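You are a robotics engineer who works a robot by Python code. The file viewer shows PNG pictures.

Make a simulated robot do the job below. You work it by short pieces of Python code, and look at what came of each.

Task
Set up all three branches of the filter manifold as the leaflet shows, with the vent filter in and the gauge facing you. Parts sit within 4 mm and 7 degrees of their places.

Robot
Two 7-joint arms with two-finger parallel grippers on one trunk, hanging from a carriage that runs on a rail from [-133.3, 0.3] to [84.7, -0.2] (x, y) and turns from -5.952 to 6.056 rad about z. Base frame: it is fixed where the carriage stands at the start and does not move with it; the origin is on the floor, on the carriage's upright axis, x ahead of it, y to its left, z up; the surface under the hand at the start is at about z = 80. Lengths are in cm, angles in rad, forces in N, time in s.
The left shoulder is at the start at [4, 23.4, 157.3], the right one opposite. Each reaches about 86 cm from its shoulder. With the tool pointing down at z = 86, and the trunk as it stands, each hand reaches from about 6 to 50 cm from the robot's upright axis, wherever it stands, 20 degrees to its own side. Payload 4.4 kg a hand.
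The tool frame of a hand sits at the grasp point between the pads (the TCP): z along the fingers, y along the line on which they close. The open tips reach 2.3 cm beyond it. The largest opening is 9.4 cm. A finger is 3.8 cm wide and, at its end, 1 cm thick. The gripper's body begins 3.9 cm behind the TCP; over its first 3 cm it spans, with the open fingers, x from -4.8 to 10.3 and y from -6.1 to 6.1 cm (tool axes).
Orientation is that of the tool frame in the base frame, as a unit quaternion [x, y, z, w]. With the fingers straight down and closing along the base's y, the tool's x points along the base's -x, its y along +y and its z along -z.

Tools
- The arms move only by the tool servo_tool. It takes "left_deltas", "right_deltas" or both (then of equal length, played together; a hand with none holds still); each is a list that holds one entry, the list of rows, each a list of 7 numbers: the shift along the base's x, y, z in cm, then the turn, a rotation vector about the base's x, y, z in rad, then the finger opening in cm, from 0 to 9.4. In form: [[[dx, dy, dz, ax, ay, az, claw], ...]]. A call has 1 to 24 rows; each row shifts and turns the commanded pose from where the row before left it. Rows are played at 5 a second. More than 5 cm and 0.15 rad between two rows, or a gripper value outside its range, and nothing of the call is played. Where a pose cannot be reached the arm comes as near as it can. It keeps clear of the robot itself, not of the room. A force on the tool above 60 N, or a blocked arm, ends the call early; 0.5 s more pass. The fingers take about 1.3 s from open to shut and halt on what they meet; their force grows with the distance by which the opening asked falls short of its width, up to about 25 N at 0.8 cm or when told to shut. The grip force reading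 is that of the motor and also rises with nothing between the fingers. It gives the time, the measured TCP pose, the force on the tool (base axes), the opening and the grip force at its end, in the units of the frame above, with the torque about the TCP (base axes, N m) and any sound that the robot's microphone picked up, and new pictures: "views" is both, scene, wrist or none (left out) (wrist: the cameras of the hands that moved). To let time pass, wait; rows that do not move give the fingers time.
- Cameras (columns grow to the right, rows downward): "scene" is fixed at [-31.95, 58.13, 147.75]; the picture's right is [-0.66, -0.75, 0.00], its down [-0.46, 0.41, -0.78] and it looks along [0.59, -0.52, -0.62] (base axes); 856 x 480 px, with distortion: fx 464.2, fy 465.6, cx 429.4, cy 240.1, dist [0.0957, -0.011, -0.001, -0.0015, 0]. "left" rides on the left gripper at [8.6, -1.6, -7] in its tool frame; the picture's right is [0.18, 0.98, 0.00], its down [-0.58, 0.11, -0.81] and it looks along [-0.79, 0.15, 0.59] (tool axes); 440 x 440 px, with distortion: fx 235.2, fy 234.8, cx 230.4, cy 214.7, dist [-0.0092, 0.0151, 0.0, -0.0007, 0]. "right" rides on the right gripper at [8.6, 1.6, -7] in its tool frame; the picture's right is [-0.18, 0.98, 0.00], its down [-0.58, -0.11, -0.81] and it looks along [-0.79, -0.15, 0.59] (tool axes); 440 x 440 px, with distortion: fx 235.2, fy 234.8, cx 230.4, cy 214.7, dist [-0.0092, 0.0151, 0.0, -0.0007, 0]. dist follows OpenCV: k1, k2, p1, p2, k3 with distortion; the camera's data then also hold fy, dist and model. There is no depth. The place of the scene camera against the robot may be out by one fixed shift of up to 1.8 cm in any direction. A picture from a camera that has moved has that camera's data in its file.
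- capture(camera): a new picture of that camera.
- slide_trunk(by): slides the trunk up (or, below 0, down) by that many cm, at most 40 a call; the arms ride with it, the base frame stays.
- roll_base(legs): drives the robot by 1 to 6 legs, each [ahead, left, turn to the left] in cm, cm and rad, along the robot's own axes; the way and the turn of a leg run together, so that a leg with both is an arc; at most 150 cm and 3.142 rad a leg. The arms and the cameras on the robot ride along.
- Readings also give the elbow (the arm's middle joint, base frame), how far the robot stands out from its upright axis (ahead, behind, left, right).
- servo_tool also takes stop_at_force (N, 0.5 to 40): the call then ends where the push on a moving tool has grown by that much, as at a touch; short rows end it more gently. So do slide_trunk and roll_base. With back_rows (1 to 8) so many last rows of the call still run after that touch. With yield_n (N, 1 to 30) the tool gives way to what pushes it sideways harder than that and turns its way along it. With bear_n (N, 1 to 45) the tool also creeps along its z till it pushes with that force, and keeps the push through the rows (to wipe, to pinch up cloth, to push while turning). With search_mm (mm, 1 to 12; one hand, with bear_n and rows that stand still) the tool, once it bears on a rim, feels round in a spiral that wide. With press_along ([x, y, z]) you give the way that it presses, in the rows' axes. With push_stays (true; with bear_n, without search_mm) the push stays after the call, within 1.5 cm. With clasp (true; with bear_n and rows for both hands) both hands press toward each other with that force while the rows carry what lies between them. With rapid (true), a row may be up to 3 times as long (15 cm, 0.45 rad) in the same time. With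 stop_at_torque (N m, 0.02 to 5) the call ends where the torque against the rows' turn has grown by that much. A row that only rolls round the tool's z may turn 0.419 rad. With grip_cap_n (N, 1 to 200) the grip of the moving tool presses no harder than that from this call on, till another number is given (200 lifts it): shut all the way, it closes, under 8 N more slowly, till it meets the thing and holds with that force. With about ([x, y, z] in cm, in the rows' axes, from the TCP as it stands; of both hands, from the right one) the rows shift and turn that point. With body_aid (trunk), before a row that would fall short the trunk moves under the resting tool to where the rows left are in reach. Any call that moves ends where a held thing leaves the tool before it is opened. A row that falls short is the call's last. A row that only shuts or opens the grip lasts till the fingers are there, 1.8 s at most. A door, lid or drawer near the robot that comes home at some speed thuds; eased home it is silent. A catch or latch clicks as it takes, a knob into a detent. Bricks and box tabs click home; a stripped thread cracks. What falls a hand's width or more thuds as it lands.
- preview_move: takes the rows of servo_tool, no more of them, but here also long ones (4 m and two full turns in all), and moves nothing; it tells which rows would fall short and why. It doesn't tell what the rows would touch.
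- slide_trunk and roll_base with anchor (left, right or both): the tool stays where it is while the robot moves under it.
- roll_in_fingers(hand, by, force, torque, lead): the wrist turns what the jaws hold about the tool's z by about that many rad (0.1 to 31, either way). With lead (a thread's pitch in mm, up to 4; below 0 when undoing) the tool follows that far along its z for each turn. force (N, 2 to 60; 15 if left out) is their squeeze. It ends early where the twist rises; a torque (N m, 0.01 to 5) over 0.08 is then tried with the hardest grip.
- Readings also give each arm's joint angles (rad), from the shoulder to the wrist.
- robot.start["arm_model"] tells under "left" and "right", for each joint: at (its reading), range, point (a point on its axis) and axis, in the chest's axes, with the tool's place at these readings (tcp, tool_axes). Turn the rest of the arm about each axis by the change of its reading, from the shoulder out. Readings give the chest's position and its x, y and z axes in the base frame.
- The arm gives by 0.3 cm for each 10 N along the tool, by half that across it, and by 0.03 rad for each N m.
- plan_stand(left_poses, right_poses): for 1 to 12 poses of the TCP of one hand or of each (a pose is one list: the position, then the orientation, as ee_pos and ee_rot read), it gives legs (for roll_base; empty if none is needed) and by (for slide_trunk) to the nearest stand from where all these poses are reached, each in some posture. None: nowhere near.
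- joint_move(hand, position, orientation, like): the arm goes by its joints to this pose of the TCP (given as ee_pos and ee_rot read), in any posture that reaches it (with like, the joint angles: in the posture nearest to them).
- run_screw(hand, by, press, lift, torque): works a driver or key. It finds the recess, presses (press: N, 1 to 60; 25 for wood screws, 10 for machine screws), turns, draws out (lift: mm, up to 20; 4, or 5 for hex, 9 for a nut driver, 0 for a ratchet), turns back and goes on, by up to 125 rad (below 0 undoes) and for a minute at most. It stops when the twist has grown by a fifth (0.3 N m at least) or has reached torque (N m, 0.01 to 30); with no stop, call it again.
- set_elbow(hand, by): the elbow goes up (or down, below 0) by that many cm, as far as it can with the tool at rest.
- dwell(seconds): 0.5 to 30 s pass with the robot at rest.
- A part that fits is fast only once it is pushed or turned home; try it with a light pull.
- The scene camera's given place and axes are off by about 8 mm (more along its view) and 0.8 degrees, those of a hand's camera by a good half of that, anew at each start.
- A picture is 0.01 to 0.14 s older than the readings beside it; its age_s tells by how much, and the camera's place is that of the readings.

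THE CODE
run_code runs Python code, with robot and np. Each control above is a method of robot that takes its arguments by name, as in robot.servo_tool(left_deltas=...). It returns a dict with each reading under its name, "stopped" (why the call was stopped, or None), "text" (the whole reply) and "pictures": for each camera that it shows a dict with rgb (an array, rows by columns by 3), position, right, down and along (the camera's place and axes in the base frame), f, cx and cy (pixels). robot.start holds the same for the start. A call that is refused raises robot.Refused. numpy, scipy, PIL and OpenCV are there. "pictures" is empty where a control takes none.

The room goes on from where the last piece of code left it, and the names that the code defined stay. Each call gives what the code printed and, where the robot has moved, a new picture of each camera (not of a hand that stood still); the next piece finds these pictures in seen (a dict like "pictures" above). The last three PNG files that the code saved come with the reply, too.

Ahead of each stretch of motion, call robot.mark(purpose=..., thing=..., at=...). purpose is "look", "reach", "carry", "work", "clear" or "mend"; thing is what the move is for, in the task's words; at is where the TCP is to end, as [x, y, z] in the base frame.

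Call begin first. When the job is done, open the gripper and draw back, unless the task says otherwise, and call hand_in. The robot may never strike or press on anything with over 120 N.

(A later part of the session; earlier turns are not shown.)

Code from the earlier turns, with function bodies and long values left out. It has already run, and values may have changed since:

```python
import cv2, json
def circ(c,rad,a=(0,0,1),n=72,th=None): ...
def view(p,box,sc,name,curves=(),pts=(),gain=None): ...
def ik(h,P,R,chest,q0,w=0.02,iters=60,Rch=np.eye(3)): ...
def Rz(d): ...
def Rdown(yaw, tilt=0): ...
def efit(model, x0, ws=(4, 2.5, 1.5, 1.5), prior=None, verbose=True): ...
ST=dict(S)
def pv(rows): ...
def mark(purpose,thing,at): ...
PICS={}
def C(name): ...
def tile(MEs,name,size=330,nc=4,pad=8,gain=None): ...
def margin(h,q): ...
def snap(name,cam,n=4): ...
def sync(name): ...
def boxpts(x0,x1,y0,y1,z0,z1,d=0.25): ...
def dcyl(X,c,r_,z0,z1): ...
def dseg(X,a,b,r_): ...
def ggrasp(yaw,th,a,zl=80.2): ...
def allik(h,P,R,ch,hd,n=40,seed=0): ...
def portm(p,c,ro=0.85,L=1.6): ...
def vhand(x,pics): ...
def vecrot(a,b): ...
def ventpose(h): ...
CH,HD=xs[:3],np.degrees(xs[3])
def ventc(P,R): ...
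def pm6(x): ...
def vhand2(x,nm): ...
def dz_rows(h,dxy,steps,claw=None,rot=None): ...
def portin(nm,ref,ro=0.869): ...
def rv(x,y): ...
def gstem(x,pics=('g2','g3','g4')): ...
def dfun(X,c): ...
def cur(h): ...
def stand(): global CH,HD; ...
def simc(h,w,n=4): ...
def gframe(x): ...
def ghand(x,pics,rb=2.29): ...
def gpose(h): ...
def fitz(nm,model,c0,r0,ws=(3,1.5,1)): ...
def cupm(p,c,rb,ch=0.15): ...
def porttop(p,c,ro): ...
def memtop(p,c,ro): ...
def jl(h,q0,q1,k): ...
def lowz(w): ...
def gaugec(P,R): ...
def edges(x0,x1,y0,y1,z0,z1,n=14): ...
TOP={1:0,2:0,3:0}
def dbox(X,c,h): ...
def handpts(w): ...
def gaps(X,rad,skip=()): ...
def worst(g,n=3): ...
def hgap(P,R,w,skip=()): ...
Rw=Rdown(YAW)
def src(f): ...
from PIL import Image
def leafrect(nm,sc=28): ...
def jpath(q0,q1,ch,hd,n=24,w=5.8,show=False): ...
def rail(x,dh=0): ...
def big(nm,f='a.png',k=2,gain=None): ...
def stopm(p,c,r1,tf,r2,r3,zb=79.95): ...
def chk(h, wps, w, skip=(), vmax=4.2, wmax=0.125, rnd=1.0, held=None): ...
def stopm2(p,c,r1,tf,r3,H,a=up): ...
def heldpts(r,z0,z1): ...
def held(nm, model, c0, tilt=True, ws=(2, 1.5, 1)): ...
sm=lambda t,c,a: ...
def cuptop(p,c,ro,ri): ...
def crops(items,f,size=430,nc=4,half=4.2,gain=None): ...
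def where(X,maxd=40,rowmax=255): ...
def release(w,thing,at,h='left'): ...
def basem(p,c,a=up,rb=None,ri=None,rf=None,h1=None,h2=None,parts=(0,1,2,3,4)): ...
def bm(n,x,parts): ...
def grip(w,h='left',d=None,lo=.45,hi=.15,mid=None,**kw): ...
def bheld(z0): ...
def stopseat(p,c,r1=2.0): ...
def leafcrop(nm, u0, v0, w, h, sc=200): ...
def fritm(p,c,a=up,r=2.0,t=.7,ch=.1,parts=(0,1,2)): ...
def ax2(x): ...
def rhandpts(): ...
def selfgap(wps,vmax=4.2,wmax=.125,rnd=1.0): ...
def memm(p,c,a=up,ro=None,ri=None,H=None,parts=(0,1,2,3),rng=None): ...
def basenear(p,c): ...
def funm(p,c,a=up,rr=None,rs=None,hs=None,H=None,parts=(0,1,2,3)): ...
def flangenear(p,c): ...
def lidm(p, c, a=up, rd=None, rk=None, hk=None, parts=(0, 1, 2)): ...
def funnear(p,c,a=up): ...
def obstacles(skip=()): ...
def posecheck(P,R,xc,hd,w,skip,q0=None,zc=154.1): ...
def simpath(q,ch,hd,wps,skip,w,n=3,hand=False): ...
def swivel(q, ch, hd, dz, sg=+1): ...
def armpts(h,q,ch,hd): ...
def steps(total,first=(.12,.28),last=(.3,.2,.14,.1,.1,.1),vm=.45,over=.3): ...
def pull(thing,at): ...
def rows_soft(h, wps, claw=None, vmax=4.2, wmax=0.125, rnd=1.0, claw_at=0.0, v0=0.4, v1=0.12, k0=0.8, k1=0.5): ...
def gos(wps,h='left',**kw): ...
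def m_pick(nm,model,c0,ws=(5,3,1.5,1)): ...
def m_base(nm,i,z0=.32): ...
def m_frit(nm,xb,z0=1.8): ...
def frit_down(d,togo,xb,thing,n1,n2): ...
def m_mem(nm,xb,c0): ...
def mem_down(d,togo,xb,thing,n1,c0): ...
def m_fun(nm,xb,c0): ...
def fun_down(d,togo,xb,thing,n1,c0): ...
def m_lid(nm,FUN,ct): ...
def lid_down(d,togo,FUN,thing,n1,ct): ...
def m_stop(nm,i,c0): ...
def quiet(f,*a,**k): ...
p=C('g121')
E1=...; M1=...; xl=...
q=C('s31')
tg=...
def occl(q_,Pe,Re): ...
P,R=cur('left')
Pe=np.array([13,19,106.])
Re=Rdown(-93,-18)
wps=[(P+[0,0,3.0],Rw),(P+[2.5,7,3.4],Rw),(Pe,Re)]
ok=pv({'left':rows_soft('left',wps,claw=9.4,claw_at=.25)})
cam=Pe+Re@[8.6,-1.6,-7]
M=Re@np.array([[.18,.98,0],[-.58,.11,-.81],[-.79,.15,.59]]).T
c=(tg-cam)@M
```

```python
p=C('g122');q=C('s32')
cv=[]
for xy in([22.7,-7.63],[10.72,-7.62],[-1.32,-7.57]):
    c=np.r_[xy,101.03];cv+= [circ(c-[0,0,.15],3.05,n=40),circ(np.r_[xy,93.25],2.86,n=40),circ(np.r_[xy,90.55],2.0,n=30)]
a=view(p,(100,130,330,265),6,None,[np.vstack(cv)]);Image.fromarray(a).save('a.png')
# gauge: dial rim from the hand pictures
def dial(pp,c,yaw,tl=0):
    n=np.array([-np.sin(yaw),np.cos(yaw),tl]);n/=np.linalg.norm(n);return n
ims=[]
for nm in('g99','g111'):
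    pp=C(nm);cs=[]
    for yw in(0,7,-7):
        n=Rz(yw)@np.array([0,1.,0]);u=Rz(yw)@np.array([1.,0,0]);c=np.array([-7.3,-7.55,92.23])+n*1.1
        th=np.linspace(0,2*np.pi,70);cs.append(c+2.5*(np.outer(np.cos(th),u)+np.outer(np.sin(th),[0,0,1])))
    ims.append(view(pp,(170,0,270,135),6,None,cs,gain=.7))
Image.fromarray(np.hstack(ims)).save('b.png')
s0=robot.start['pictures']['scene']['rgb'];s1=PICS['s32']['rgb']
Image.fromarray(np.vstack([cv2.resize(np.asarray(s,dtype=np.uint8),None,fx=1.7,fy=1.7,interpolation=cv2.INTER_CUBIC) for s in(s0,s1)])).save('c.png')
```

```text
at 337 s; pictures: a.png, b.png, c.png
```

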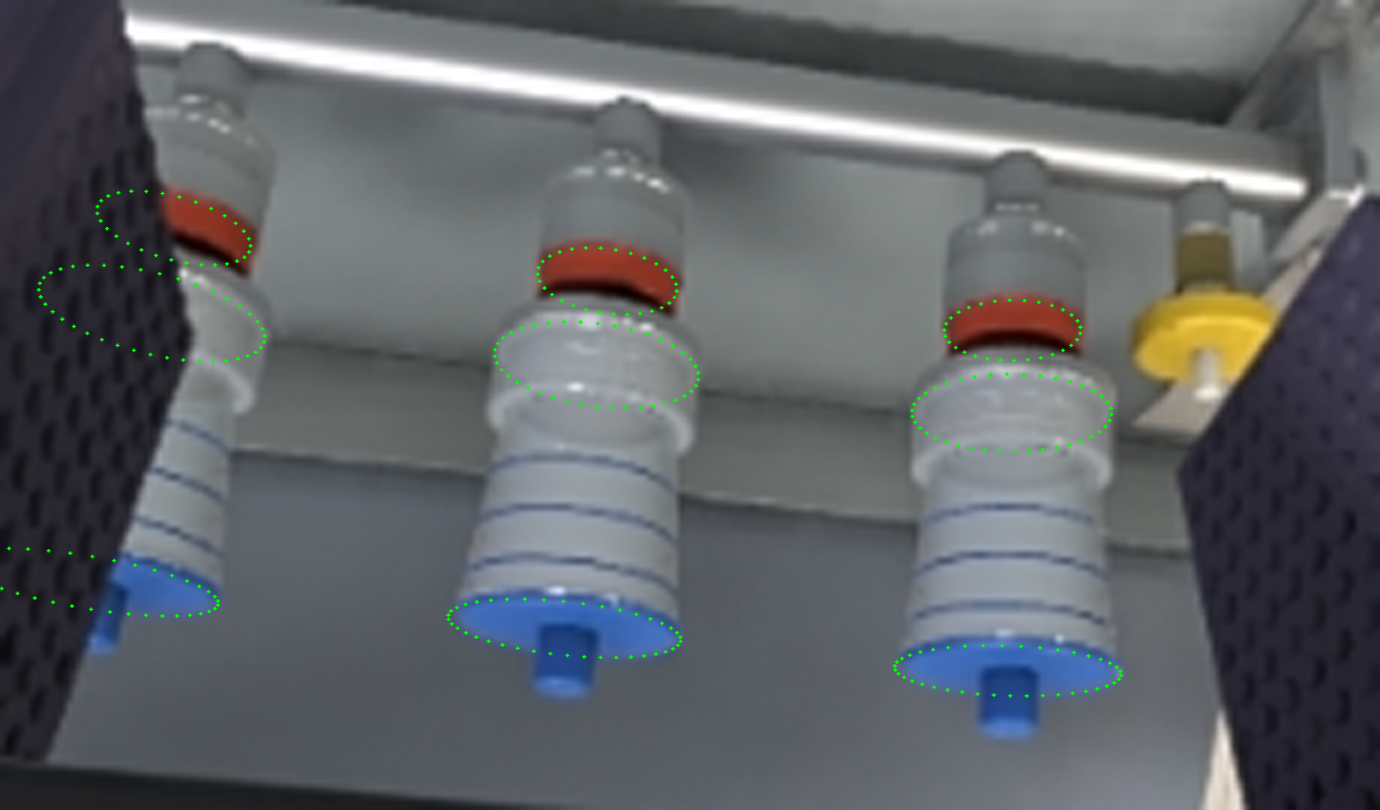

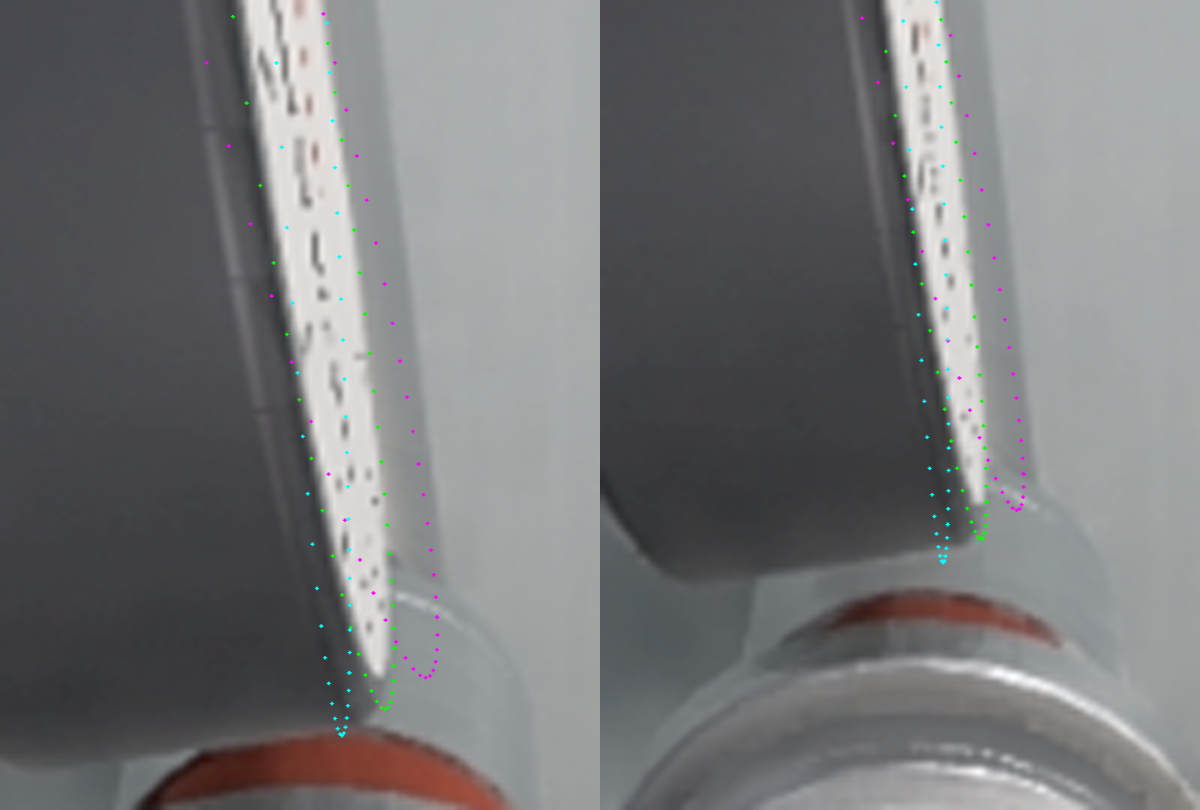

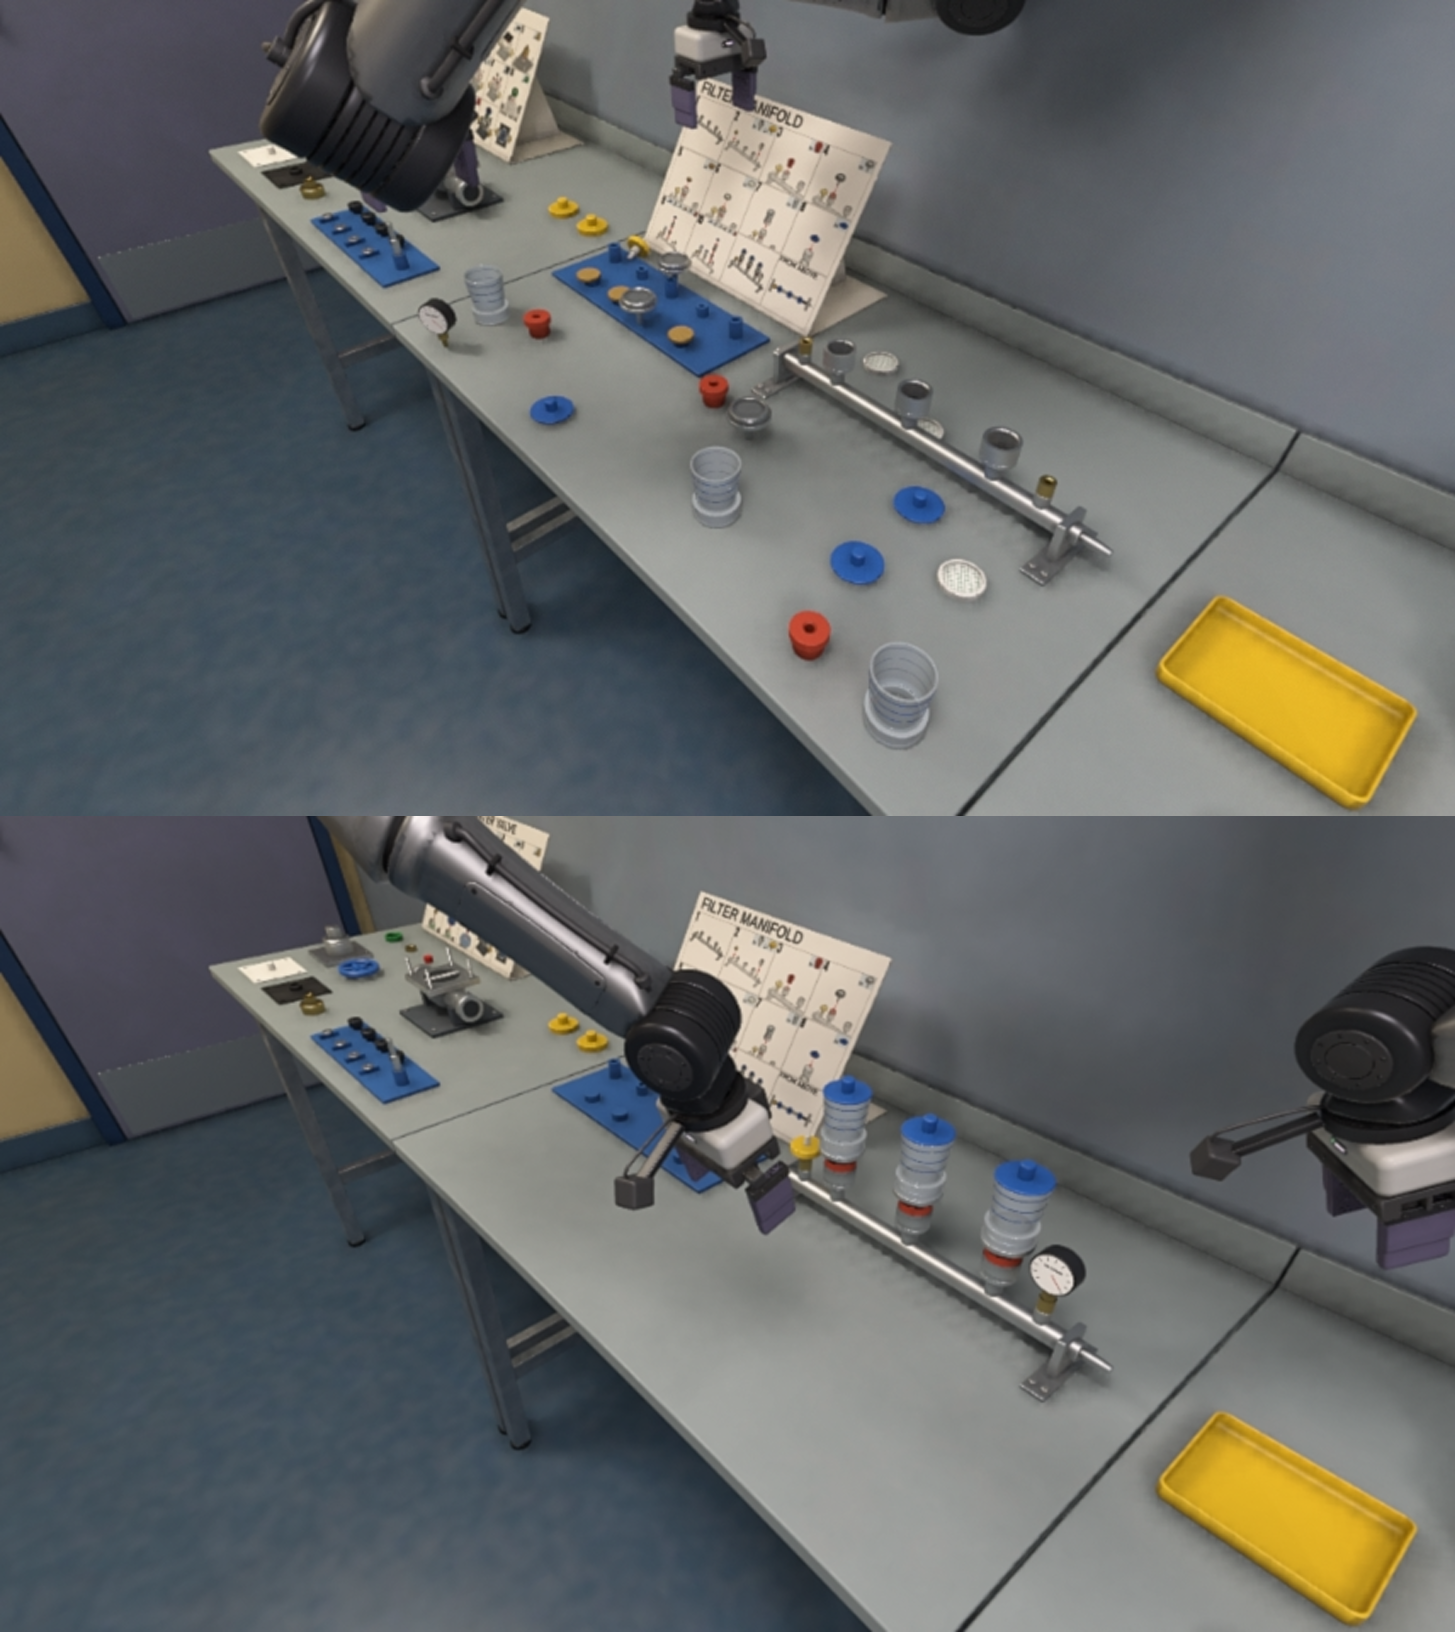

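Request:
hand_in()

```text
Handed in.
```

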